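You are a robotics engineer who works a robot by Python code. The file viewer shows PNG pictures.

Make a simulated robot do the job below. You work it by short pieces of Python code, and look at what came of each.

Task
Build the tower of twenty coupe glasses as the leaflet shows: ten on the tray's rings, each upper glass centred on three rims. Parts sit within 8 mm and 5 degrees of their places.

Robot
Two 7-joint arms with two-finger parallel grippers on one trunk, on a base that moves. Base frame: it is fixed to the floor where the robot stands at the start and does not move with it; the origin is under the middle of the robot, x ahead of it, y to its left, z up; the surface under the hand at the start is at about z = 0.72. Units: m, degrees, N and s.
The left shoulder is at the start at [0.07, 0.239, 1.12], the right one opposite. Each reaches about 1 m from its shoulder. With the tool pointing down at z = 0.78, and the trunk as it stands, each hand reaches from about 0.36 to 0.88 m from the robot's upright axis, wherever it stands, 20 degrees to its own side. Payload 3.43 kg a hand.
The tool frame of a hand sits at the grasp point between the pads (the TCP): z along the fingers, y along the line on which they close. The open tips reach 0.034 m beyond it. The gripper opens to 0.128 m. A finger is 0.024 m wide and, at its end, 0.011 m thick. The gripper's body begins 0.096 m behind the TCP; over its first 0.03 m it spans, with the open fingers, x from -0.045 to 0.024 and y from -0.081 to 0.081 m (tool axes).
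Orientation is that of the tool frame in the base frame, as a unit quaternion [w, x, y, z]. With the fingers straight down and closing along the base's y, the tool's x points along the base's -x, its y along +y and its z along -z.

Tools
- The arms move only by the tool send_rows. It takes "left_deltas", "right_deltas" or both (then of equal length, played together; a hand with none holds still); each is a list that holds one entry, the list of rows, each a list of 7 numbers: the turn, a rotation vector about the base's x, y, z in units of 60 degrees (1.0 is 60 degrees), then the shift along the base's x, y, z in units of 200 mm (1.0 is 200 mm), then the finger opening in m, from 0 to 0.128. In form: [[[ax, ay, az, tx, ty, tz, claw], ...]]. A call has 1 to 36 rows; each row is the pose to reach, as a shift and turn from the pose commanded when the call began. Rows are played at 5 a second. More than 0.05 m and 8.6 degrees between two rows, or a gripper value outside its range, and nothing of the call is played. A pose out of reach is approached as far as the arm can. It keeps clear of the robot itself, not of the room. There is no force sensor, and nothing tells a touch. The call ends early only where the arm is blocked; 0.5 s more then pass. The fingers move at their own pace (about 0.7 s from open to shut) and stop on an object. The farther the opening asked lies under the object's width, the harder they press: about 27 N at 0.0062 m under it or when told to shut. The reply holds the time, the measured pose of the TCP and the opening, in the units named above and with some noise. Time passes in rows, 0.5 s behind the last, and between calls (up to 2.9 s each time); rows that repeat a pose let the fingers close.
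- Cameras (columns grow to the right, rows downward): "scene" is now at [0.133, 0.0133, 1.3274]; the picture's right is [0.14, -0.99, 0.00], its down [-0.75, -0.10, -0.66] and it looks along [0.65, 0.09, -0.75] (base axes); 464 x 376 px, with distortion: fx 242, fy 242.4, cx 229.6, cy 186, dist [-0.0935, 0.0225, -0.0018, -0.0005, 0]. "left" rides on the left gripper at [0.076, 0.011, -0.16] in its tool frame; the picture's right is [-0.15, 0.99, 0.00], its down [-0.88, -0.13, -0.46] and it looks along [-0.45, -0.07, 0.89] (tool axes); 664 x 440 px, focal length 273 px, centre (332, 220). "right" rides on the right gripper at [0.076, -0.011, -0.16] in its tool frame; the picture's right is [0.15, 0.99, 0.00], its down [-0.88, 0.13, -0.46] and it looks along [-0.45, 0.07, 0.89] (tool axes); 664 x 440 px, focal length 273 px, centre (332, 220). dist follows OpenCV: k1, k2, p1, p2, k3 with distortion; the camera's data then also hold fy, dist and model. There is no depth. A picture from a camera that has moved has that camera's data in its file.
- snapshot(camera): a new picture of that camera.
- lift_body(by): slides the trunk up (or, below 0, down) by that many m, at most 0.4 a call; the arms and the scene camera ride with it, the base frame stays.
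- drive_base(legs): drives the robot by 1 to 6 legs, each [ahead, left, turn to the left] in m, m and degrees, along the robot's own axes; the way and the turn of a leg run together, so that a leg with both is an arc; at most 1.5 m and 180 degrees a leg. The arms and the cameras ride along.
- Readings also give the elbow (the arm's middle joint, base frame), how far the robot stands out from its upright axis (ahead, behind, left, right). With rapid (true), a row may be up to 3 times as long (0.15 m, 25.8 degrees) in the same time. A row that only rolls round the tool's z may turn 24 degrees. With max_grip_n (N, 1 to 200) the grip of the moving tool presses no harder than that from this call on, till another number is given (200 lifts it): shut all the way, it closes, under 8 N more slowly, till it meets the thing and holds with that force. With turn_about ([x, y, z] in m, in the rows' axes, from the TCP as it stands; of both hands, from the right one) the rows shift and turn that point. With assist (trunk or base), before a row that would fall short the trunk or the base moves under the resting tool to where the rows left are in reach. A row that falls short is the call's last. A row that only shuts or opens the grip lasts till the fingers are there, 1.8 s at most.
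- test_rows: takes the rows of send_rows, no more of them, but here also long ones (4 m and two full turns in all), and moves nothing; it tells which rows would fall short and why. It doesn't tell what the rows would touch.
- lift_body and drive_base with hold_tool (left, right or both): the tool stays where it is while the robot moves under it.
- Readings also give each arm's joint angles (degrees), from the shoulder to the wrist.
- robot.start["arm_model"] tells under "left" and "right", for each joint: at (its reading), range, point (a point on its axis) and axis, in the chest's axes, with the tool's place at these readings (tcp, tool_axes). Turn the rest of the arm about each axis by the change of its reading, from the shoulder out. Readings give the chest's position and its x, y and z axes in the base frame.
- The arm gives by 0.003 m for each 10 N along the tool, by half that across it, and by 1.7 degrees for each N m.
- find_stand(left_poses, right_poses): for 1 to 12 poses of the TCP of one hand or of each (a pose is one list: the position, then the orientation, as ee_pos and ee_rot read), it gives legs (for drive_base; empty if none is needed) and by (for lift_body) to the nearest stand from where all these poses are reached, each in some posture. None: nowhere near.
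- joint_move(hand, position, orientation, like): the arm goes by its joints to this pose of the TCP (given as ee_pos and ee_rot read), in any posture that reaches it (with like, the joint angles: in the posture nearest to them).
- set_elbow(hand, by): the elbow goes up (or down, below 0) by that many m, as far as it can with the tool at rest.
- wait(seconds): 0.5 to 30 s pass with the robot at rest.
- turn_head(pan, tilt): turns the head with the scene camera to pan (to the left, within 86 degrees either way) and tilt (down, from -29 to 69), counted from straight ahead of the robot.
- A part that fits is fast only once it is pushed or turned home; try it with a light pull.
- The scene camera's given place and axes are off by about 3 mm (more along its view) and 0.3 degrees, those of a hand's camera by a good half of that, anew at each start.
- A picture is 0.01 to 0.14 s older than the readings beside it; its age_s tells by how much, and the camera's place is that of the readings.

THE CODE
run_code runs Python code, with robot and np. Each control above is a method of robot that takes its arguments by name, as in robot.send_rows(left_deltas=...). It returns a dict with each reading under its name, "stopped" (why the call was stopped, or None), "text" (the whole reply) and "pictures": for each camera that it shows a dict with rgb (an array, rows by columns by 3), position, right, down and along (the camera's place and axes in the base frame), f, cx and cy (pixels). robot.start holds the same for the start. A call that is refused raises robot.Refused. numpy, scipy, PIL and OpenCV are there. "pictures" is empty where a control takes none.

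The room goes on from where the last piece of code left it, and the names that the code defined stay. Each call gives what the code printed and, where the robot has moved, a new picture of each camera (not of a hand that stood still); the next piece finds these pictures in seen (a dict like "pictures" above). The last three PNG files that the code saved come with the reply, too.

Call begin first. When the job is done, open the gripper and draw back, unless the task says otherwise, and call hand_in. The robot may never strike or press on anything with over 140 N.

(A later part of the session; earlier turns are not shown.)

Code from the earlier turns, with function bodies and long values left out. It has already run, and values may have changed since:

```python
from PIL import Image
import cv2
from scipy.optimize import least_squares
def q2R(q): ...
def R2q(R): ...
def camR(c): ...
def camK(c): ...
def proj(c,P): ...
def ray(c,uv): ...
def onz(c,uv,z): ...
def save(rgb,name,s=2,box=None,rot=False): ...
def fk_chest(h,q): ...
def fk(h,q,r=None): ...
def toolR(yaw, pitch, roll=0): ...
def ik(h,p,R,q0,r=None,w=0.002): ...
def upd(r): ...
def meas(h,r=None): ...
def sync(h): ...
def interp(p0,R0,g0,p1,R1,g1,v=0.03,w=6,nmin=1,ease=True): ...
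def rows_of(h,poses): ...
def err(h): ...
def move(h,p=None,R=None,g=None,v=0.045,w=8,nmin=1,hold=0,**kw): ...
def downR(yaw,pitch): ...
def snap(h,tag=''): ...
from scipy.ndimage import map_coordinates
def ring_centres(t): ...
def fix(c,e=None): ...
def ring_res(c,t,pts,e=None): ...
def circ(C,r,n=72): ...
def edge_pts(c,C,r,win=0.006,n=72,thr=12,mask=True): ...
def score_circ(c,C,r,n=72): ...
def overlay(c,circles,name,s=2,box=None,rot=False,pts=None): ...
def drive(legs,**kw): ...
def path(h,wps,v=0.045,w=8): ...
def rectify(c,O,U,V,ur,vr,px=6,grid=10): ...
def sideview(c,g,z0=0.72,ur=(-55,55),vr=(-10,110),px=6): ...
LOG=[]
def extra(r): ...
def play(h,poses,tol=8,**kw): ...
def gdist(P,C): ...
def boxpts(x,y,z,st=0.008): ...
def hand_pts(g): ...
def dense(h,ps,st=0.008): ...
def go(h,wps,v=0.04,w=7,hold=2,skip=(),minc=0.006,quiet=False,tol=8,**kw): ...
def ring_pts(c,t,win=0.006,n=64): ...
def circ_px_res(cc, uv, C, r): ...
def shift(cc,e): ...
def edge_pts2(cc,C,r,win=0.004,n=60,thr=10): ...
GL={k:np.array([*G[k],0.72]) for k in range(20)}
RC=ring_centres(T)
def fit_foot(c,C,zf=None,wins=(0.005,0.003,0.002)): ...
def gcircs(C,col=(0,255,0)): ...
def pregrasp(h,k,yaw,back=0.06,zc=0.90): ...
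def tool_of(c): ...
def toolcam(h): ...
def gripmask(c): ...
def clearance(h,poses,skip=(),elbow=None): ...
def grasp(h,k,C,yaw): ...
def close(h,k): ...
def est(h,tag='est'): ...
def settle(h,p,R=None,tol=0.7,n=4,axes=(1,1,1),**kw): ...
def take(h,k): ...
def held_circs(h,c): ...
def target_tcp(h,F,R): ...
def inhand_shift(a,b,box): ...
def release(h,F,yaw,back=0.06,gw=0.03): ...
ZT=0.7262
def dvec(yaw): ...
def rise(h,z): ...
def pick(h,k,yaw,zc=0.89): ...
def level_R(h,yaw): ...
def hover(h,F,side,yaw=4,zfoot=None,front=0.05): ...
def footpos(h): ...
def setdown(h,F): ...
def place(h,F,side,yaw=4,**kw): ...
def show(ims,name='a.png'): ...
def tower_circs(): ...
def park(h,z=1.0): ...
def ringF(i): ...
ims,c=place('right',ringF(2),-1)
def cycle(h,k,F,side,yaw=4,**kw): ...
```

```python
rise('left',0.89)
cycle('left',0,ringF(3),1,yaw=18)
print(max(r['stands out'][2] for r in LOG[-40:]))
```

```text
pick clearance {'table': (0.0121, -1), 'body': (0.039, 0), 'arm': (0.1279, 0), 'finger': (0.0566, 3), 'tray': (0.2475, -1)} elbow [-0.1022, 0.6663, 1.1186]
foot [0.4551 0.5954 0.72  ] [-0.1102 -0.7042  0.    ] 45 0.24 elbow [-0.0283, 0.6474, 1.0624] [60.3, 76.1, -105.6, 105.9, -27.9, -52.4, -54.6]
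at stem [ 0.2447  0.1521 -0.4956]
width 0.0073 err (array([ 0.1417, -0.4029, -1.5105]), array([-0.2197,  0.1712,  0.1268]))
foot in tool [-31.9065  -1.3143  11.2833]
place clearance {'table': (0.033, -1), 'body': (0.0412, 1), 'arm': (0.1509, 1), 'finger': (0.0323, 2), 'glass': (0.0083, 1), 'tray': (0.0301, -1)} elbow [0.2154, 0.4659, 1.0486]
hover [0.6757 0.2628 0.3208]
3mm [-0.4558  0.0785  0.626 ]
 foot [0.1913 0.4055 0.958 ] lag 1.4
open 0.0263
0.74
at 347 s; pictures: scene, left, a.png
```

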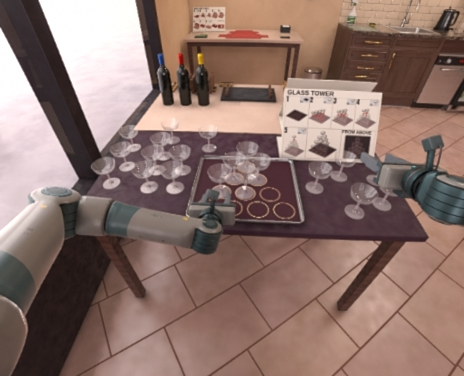

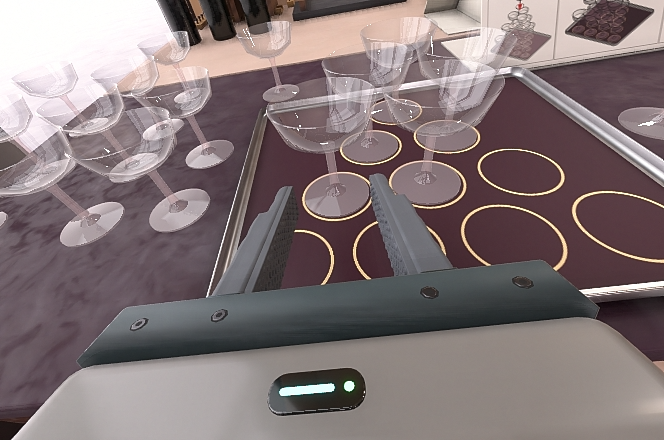

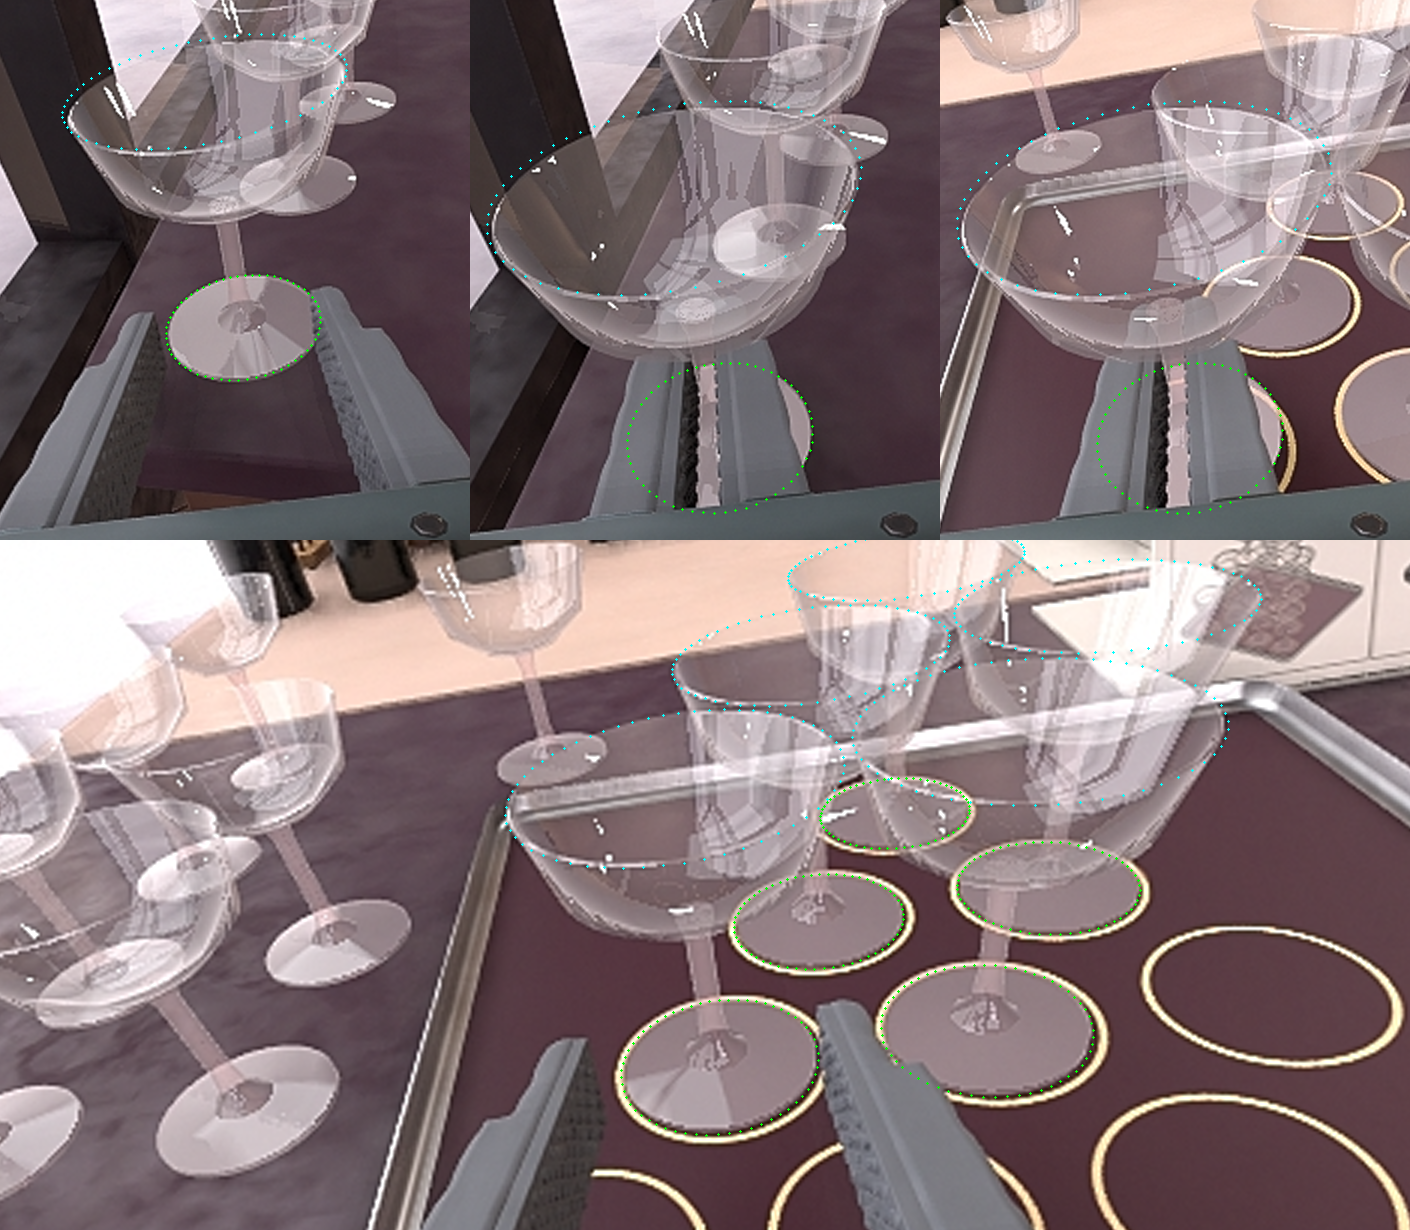

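```python
park('left',0.97)
cycle('right',16,ringF(5),-1,yaw=0)
```

```text
pick clearance {'table': (0.0121, -1), 'body': (0.039, 16), 'arm': (0.1279, 16), 'finger': (0.0441, 17), 'tray': (0.1047, -1)} elbow [0.0546, -0.6166, 1.063]
foot [ 0.5523 -0.344   0.72  ] [ 1.2468 -0.6599  0.    ] 49 0.57 elbow [0.0829, -0.5789, 0.9949] [57.5, 56.4, -95.5, 105.8, -21.9, -52.1, -72.9]
at stem [-0.1981 -0.2035  0.6561]
width 0.0075 err (array([ 1.221 , -0.0297, -1.2404]), array([0.0281, 0.2038, 0.1596]))
foot in tool [-33.989    0.379   12.8287]
place clearance {'table': (0.0355, -1), 'body': (0.0429, 1), 'arm': (0.153, 1), 'finger': (0.0322, 15), 'glass': (0.01, 1), 'tray': (0.0326, -1)} elbow [0.2419, -0.4023, 1.0264]
hover [-0.245  -0.1164  0.6344]
3mm [ 0.9386  0.6706 -0.4703]
 foot [-0.7499  0.0324 -0.2428] lag 0.2
open 0.0263
at 381 s; pictures: scene, right, left, a.png
```

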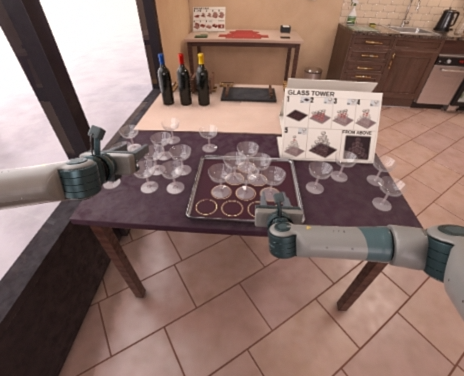

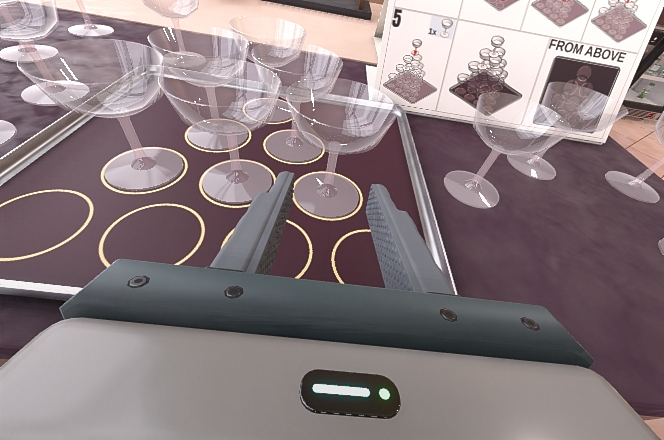

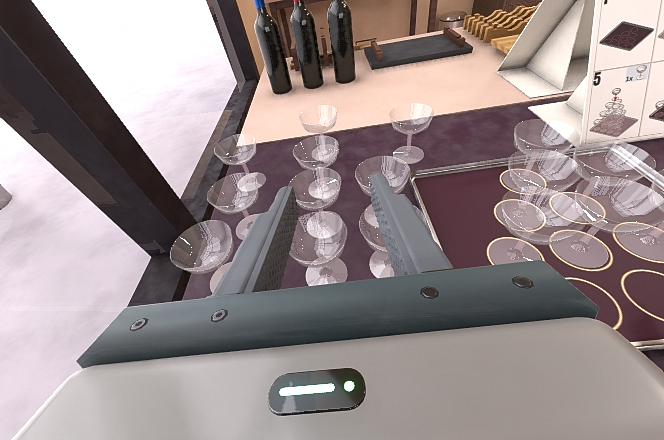

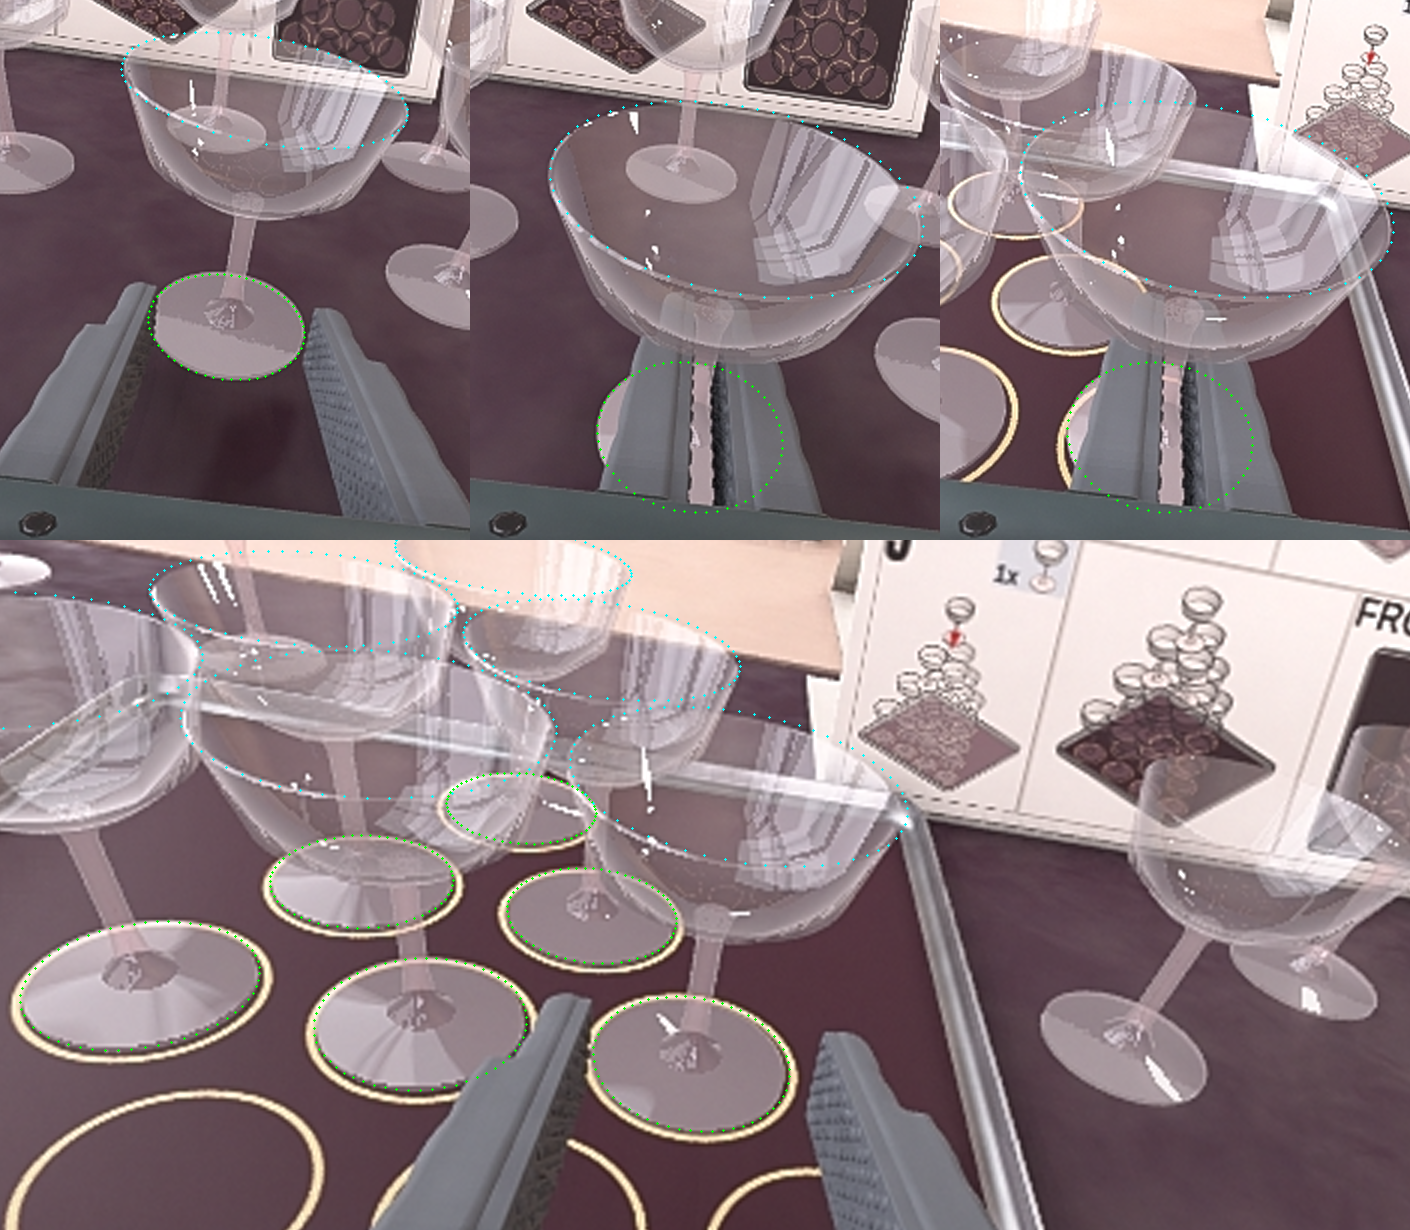

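```python
rise('right',0.89)
cycle('right',14,ringF(8),0,yaw=12)
```

```text
pick clearance {'table': (0.0121, -1), 'body': (0.039, 14), 'arm': (0.1279, 14), 'finger': (0.0587, 18), 'tray': (0.0066, -1)} elbow [0.1548, -0.5409, 1.0546]
Traceback (most recent call last):
  File "code39", line 3, in <module>
    cycle('right',14,ringF(8),0,yaw=12)
    ~~~~~^^^^^^^^^^^^^^^^^^^^^^^^^^^^^^
  File "code35", line 3, in cycle
    ims=pick(h,k,yaw); i2,c=place(h,F,side,**kw)
  File "code33", line 8, in pick
    c,C,n,m=pregrasp(h,k,yaw,zc=zc)
            ~~~~~~~~^^^^^^^^^^^^^^^
  File "code26", line 33, in pregrasp
    if min(v for v,_ in cl.values())<0.008: raise RuntimeError('tight')
                                            ^^^^^^^^^^^^^^^^^^^^^^^^^^^
RuntimeError: tight
at 385 s; pictures: scene, right
```

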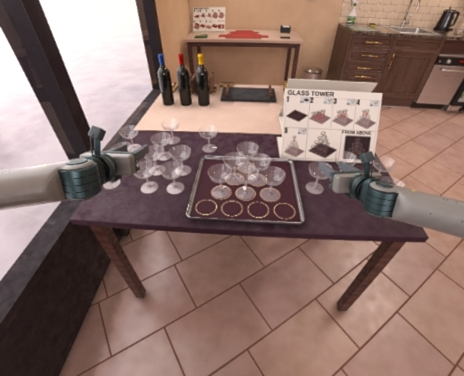

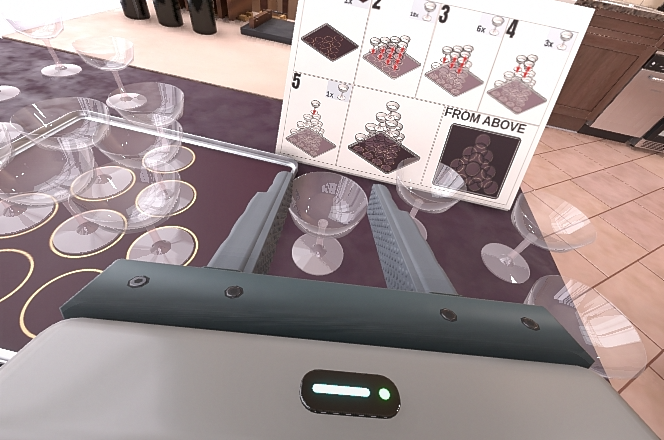

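```python
cycle('right',14,ringF(8),0,yaw=24)
```

```text
pick clearance {'table': (0.0121, -1), 'body': (0.039, 14), 'arm': (0.1167, 17), 'finger': (0.0627, 18), 'tray': (0.0194, -1)} elbow [0.1359, -0.5608, 1.0715]
foot [ 0.6624 -0.2146  0.72  ] [ 0.4474 -1.3275  0.    ] 53 0.43 elbow [0.1472, -0.5073, 0.963] [57.4, 42.9, -84.0, 81.0, -17.2, -15.7, -88.7]
at stem [-0.5761  0.0206  0.0155]
width 0.0073 err (array([ 1.3666,  0.1687, -1.0314]), array([-0.0063,  0.149 ,  0.1109]))
foot in tool [-32.752    0.8509  12.4631]
place clearance {'table': (0.0342, -1), 'body': (0.12, 16), 'arm': (0.2149, 16), 'finger': (0.0294, 16), 'glass': (0.0095, 16), 'tray': (0.011, -1)} elbow [0.2602, -0.3541, 1.0309]
hover [-0.1199  0.3135 -1.0195]
3mm [0.3259 0.3991 0.6204]
 foot [ 1.0621 -1.2264  0.8351] lag 1.2
open 0.0266
at 415 s; pictures: scene, right, a.png
```

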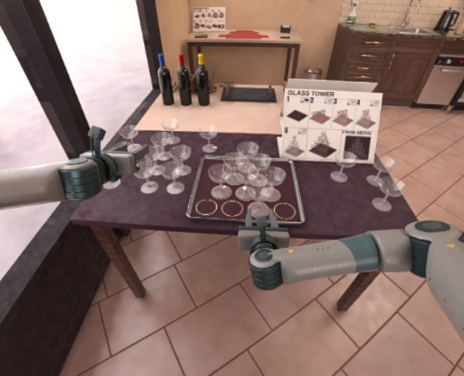

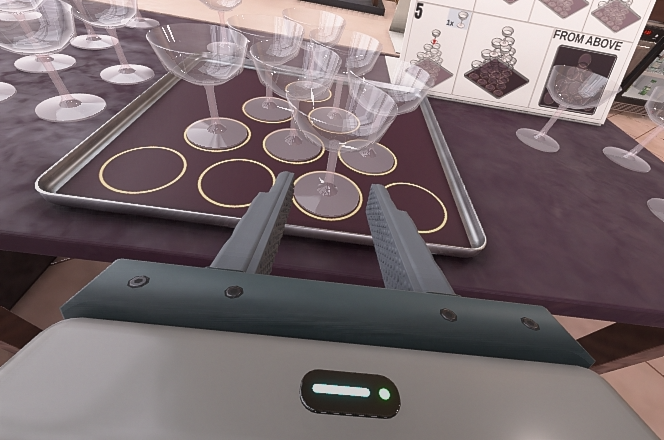

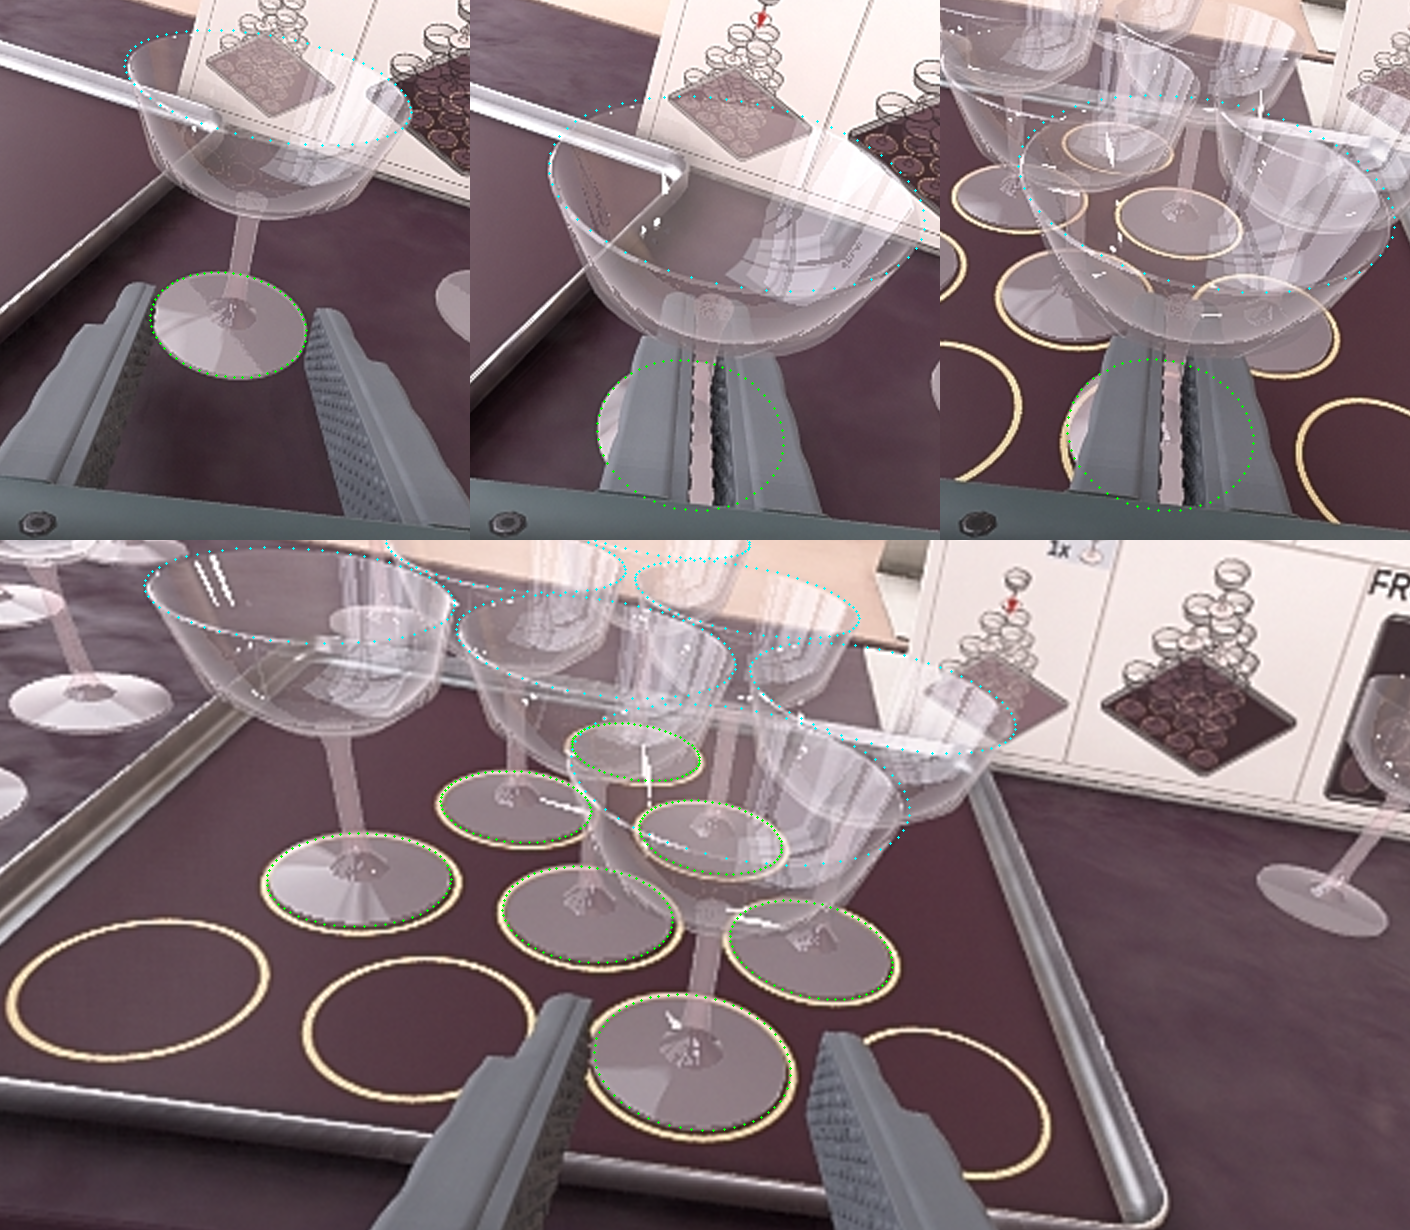

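```python
rise('right',0.89)
cycle('right',17,ringF(9),-1,yaw=-10)
```

```text
pick clearance {'table': (0.0121, -1), 'body': (0.039, 17), 'arm': (0.1279, 17), 'finger': (0.0779, 19), 'tray': (0.1881, -1)} elbow [0.062, -0.6145, 1.088]
foot [ 0.6024 -0.4582  0.72  ] [-0.9761 -1.1904  0.    ] 60 0.46 elbow [0.097, -0.5799, 1.0193] [64.6, 56.3, -101.5, 92.9, -18.1, -48.8, -65.3]
at stem [ 0.71   -0.3708 -0.6953]
width 0.0073 err (array([ 2.7206, -0.4845, -1.6895]), array([0.0699, 0.0287, 0.0992]))
foot in tool [-32.1273  -0.2701  11.2668]
place clearance {'table': (0.0332, -1), 'body': (0.0423, 14), 'arm': (0.1518, 14), 'finger': (0.0321, 16), 'glass': (0.0079, 14), 'tray': (0.011, -1)} elbow [0.2178, -0.4616, 1.0556]
hover [ 0.2635 -0.1261  0.8465]
3mm [-0.3442  0.4346 -0.5449]
 foot [0.6849 0.2037 0.0019] lag 0.4
open 0.0267
at 447 s; pictures: scene, right, a.png
```

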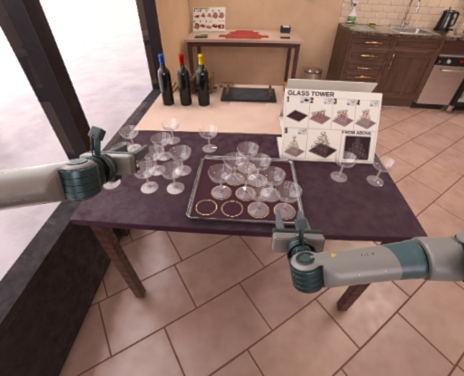

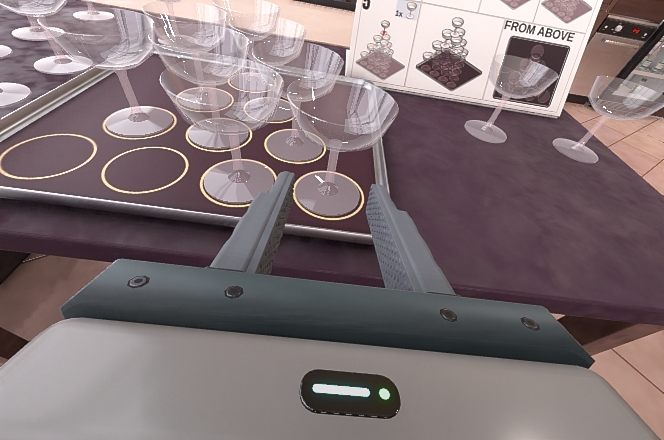

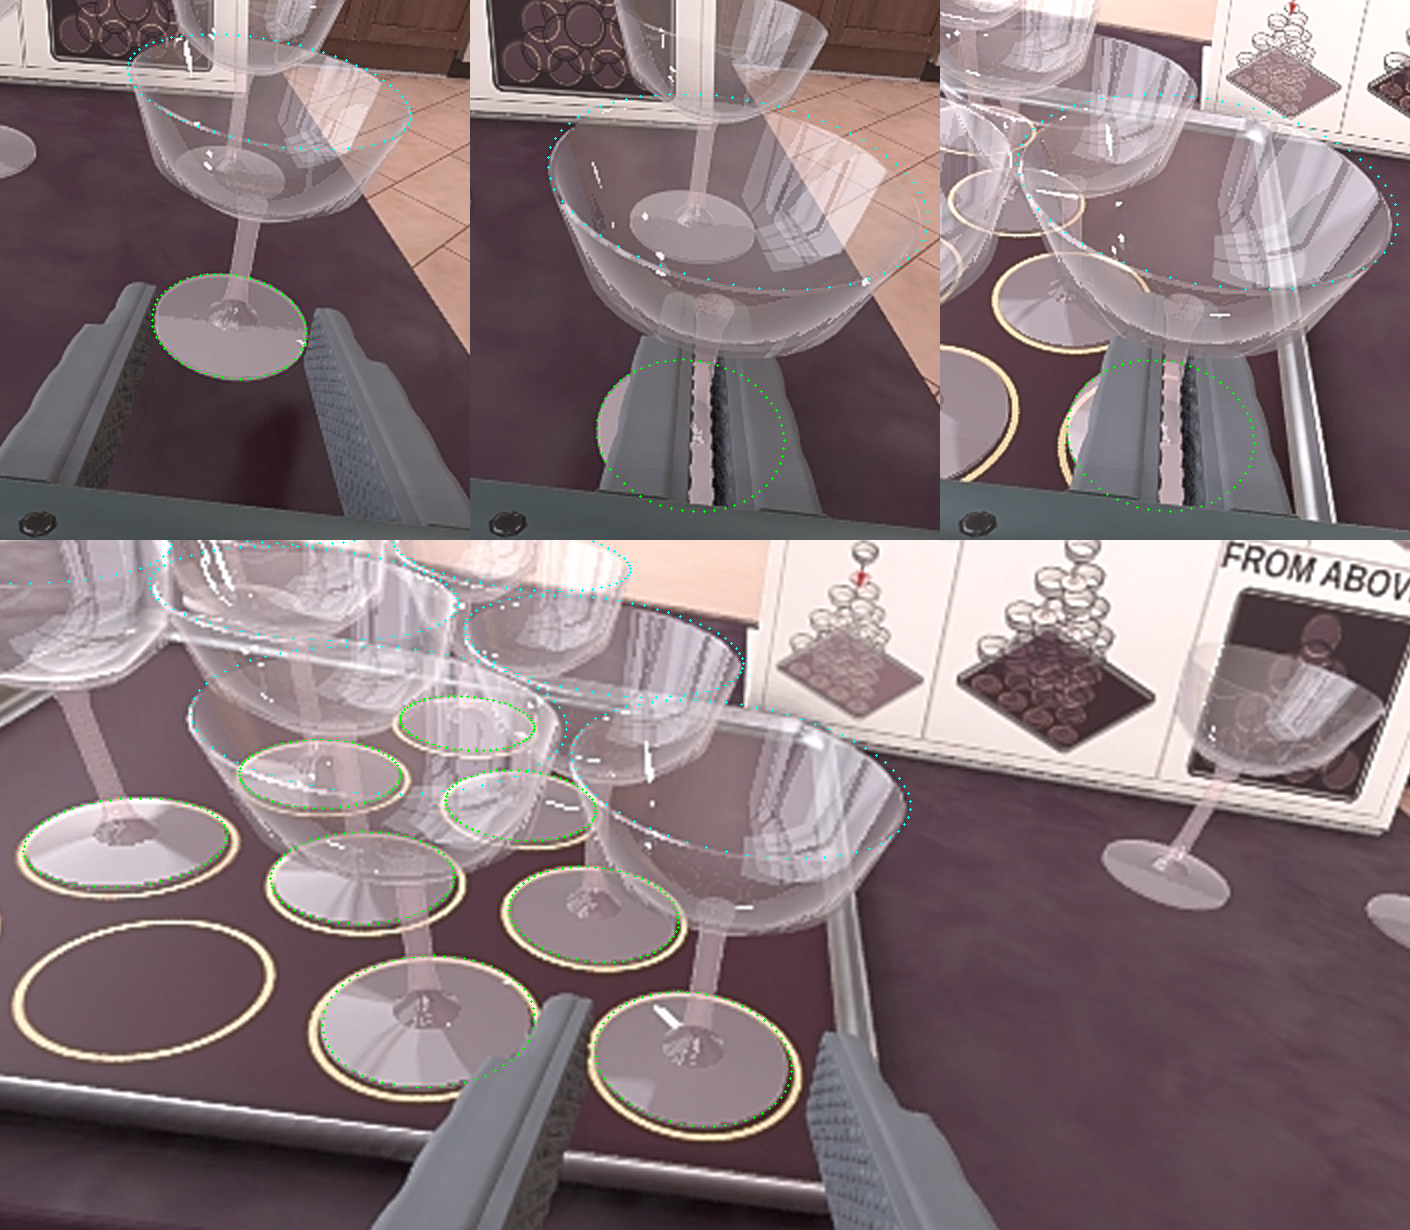

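```python
park('right',0.97)
cycle('left',4,ringF(7),1,yaw=2)
```

```text
pick clearance {'table': (0.0121, -1), 'body': (0.039, 4), 'arm': (0.1279, 4), 'finger': (0.0303, 5), 'tray': (0.097, -1)} elbow [0.0246, 0.6326, 1.0867]
foot [0.5783 0.4283 0.72  ] [-0.7708 -2.1352  0.    ] 58 0.28 elbow [0.0675, 0.5953, 1.0164] [58.4, 60.0, -95.2, 96.5, -24.4, -41.9, -67.5]
at stem [-0.4209 -0.5891 -0.238 ]
width 0.0075 err (array([ 2.3912,  0.3538, -1.4382]), array([0.0431, 0.2045, 0.1312]))
foot in tool [-32.4604   0.0882  11.2835]
place clearance {'table': (0.0335, -1), 'body': (0.042, 14), 'arm': (0.1522, 14), 'finger': (0.025, 0), 'glass': (0.0094, 0), 'tray': (0.011, -1)} elbow [0.2234, 0.4359, 1.0309]
hover [-0.4319  0.38    0.8771]
3mm [-0.5474 -0.4166 -0.2445]
 foot [-1.6146 -0.5874  0.4773] lag 0.9
 foot [-1.1791 -1.436   0.3865] lag 1.5
open 0.0256
at 480 s; pictures: scene, right, left, a.png
```

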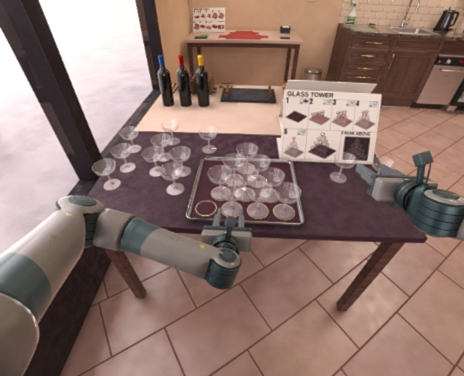

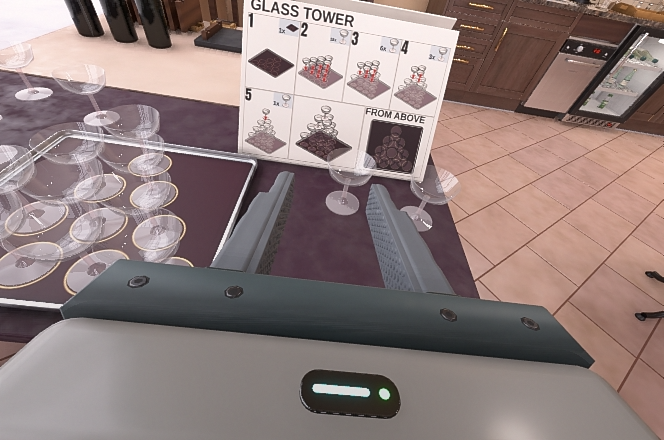

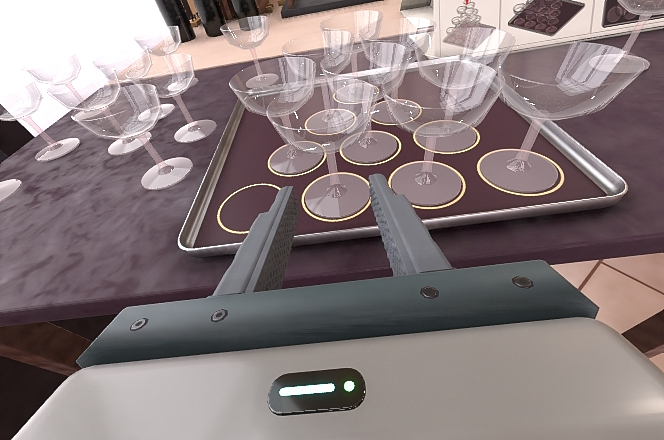

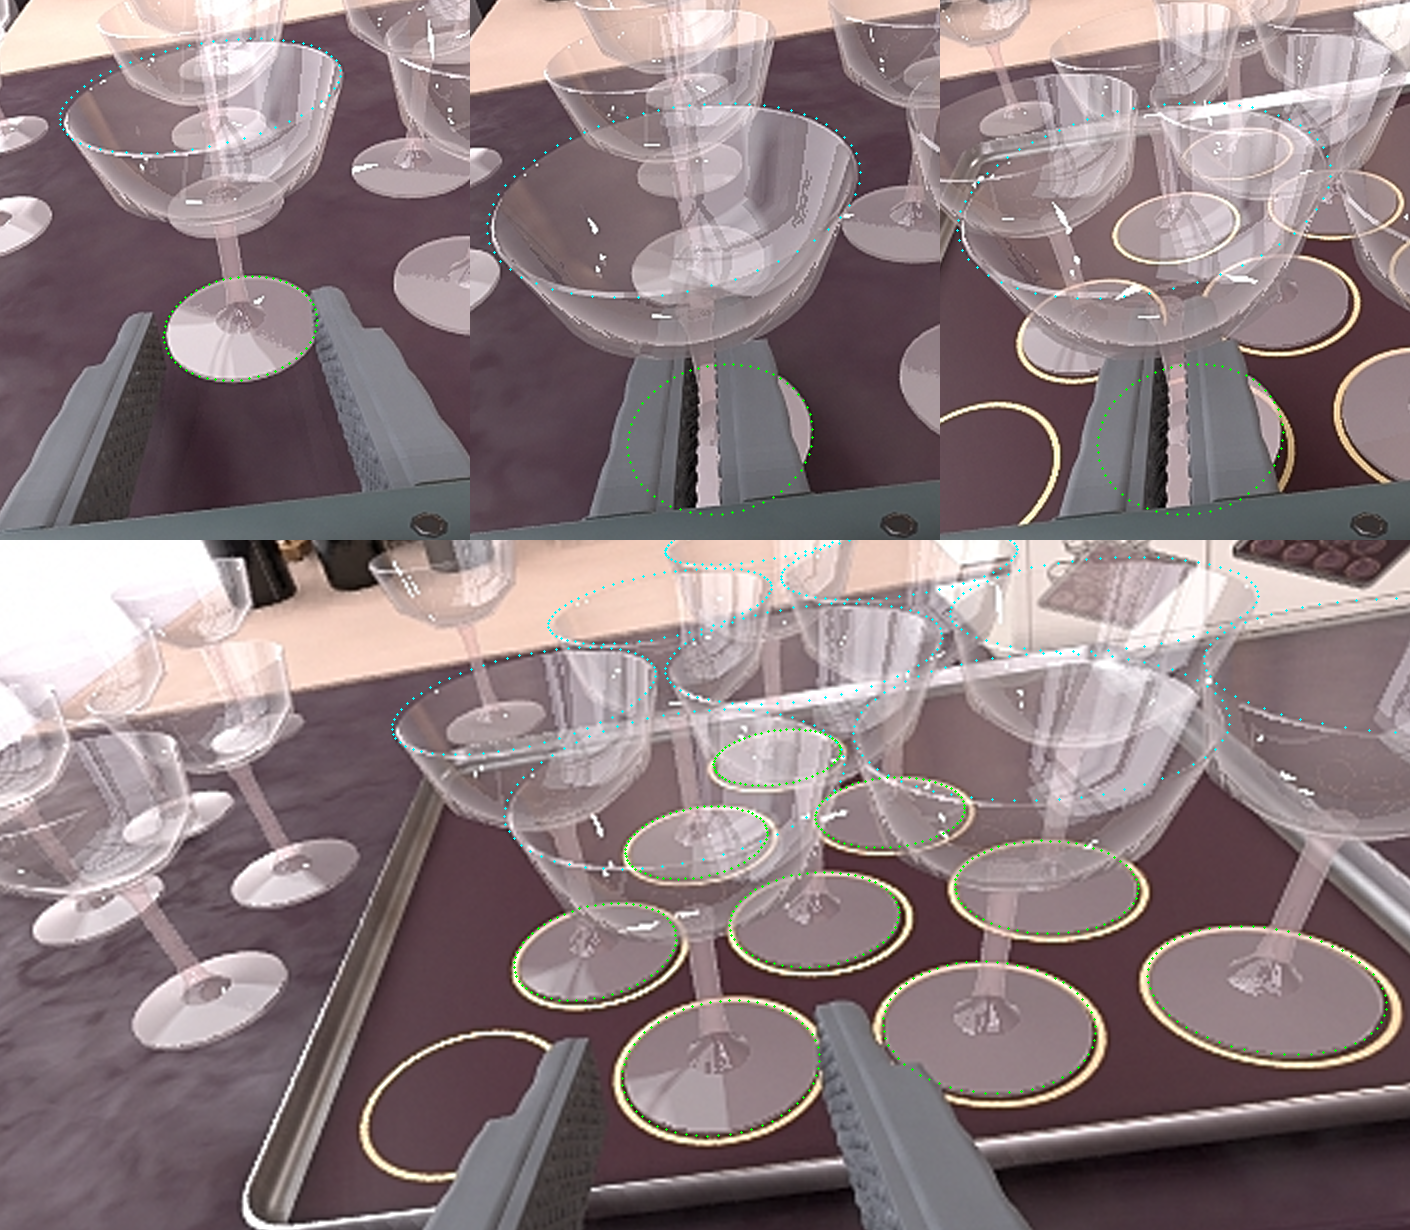

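```python
rise('left',0.89)
cycle('left',5,ringF(6),1,yaw=-10)
```

```text
pick clearance {'table': (0.0121, -1), 'body': (0.039, 5), 'arm': (0.1279, 5), 'finger': (0.0472, 8), 'tray': (0.0176, -1)} elbow [0.067, 0.6123, 1.0929]
foot [0.589  0.3246 0.72  ] [-0.9038 -1.7098  0.    ] 55 0.53 elbow [0.098, 0.5731, 1.0144] [61.3, 55.2, -98.7, 96.7, -28.6, -36.2, -67.4]
at stem [-0.4215  0.2549  0.6696]
width 0.0076 err (array([-0.2685,  0.3595,  0.4497]), array([0.0183, 0.1934, 0.1951]))
foot in tool [-33.3476  -0.2534  13.1272]
place clearance {'table': (0.035, -1), 'body': (0.0413, 4), 'arm': (0.1517, 4), 'finger': (0.0327, 0), 'glass': (0.0105, 4), 'tray': (0.011, -1)} elbow [0.1818, 0.514, 1.0637]
hover [-0.4462 -0.3169  0.2645]
3mm [0.446  0.2576 0.2414]
 foot [-0.7997  0.0796 -0.1743] lag 0.2
open 0.0254
at 509 s; pictures: scene, left, a.png
```

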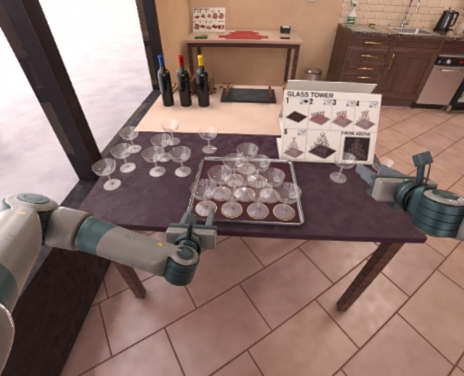

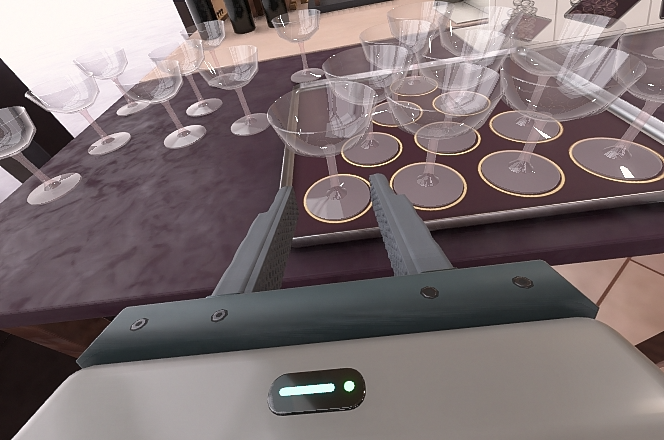

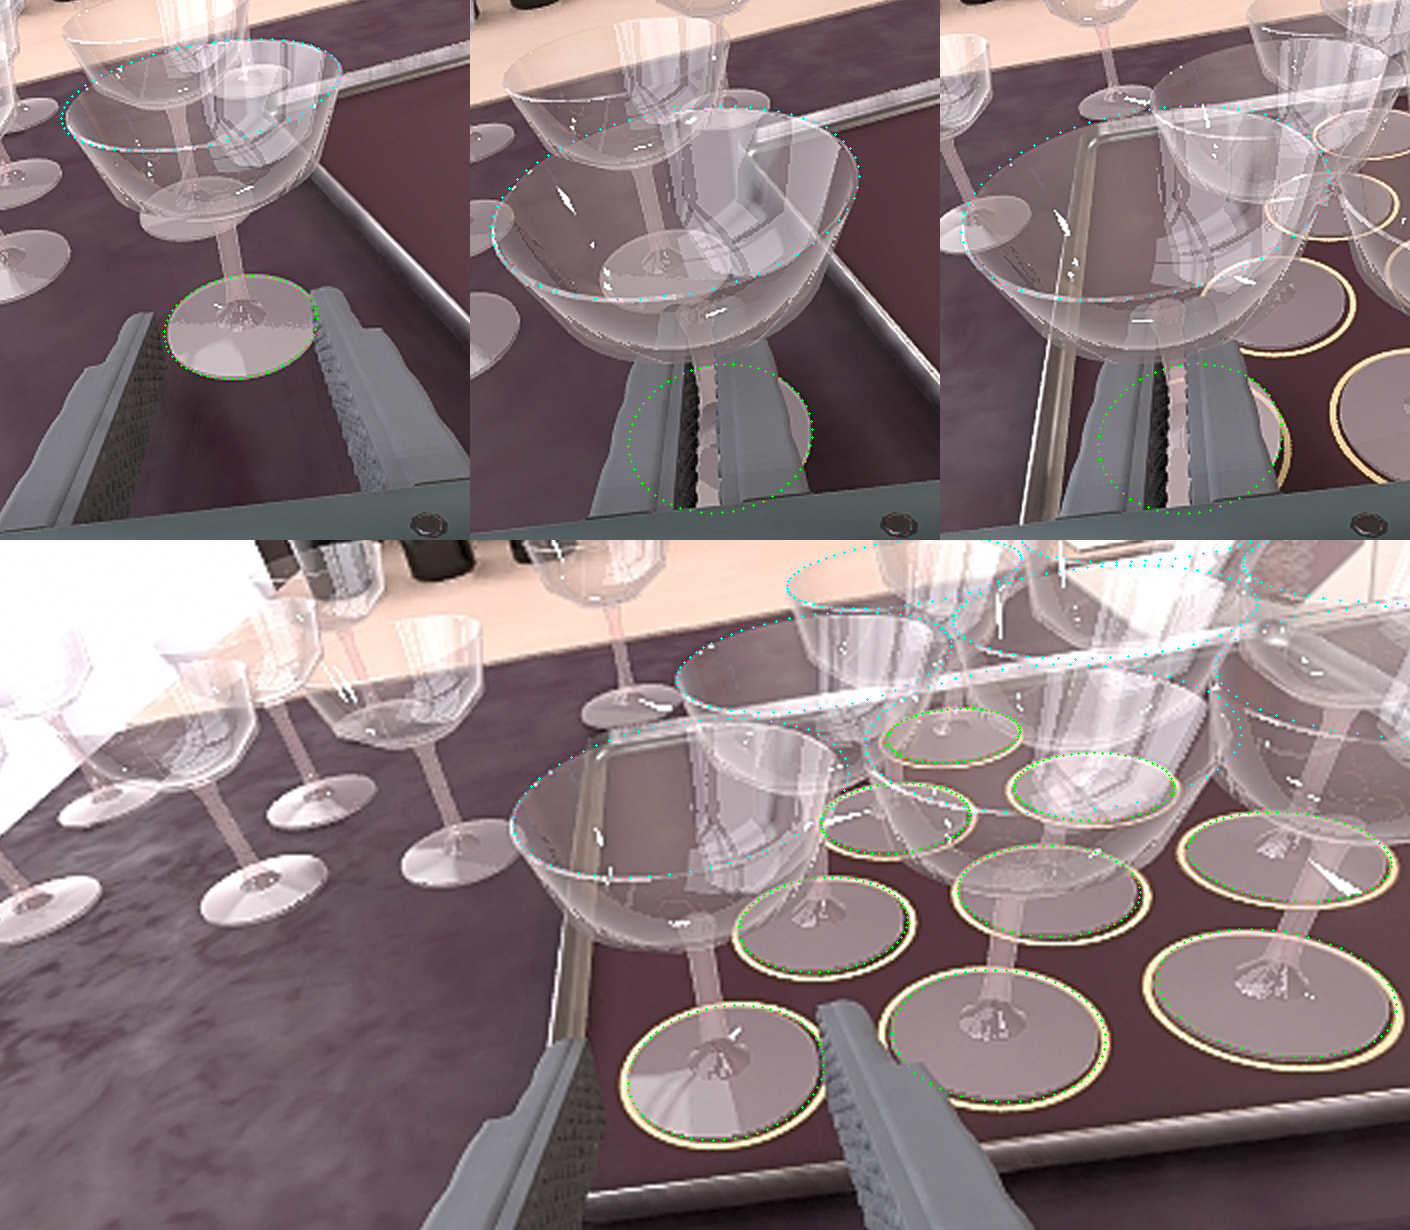

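```python
rise('left',0.92)
TV=[]
for p,yaw,pitch in [([0.48,0.08,0.96],0,55),([0.52,0.16,0.93],-20,45),([0.47,0.04,0.88],4,25)]:
    go('left',[(p,toolR(yaw,pitch),0.128)],hold=4,quiet=True,minc=0.02); TV.append(est('left','top')[2])
def rim_pts(cc,C,r,w=2.5,n=90,thr=6):
    g=cv2.GaussianBlur(cc['rgb'].astype(np.float32).mean(2),(0,0),0.5); M=gripmask(cc); out=[]
    if (np.array(C)-cc['position'])@cc['along']<0.06: return np.zeros((0,2))
    a0=proj(cc,circ(C,r,n)); t=np.roll(a0,-1,0)-np.roll(a0,1,0); t/=np.linalg.norm(t,axis=1)[:,None]; nr=np.c_[t[:,1],-t[:,0]]
    ss=np.arange(-w-1.5,w+1.51,0.125)
    for u,nn,tt in zip(a0,nr,t):
        uv=u+ss[:,None]*nn
        if uv.min()<2 or uv[:,0].max()>661 or uv[:,1].max()>437: continue
        if not M[uv[:,1].astype(int),uv[:,0].astype(int)].all(): continue
        v=sum(map_coordinates(g,[uv[:,1]+k*tt[1],uv[:,0]+k*tt[0]],order=1) for k in(-1,0,1))/3
        rd=v[12:-12]-np.maximum(v[:-24],v[24:])*0.6-np.minimum(v[:-24],v[24:])*0.4; i=rd.argmax()
        if rd[i]<thr or i<1 or i>len(rd)-2: continue
        out.append(uv[i+12])
    return np.array(out).reshape(-1,2)
def fit_rims(views,ks,r0=0.0432,freez=True):
    X=np.array([GL[k][:2] for k in ks]); z=np.mean([GL[k][2] for k in ks])+0.1; r=r0; n=len(ks); CC=[fix(c) for c in views]; ev=np.zeros((len(CC),3))
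    for w in (3,2,1.5):
        E=[[rim_pts(shift(cc,e),[*x,z],r,w) for x in X] for cc,e in zip(CC,ev)]
        def f(p):
            o=[]; e=p[2*n+2:].reshape(-1,3)
            for j,cc in enumerate(CC):
                c2=shift(cc,e[j])
                for i in range(n):
                    if len(E[j][i]): o.append(circ_px_res(c2,E[j][i],np.r_[p[2*i:2*i+2],p[2*n]],p[2*n+1]))
            return np.concatenate(o+[e.ravel()/0.0004*0.5,(p[:2*n]-X.ravel())*20])
        s=least_squares(f,np.r_[X.ravel(),z,r,ev.ravel()],loss='cauchy',f_scale=0.5,x_scale=0.001,max_nfev=20)
        X=s.x[:2*n].reshape(n,2); z,r=s.x[2*n:2*n+2]; ev=s.x[2*n+2:].reshape(-1,3)
    return X,z,r,[sum(len(E[j][i]) for j in range(len(CC))) for i in range(n)],np.median(abs(s.fun))
L1=[13,2,15,0,1,16,5,4,14,17]
X,z,r,ns,m=fit_rims(TV,L1); print(z,r,ns,m); print((X-RC[:,:2])*1000)
overlay(TV[0],[([*x,z],r,(0,255,255)) for x in X],'a.png',3,box=(110,0,560,290))
```

```text
0.824869075449588 0.04309035193048665 [223, 241, 238, 220, 220, 226, 133, 177, 154, 179] 0.22490979509258596
[[ 0.6361 -0.0937]
 [ 0.35    1.3166]
 [ 0.1146  0.7543]
 [ 1.0824  1.6143]
 [ 1.436   1.9636]
 [-0.6305  1.2613]
 [-0.3407  1.9542]
 [ 0.5058  0.2445]
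 [ 0.8285  0.8828]
 [ 1.1806  1.6888]]
at 517 s; pictures: scene, left, a.png
```

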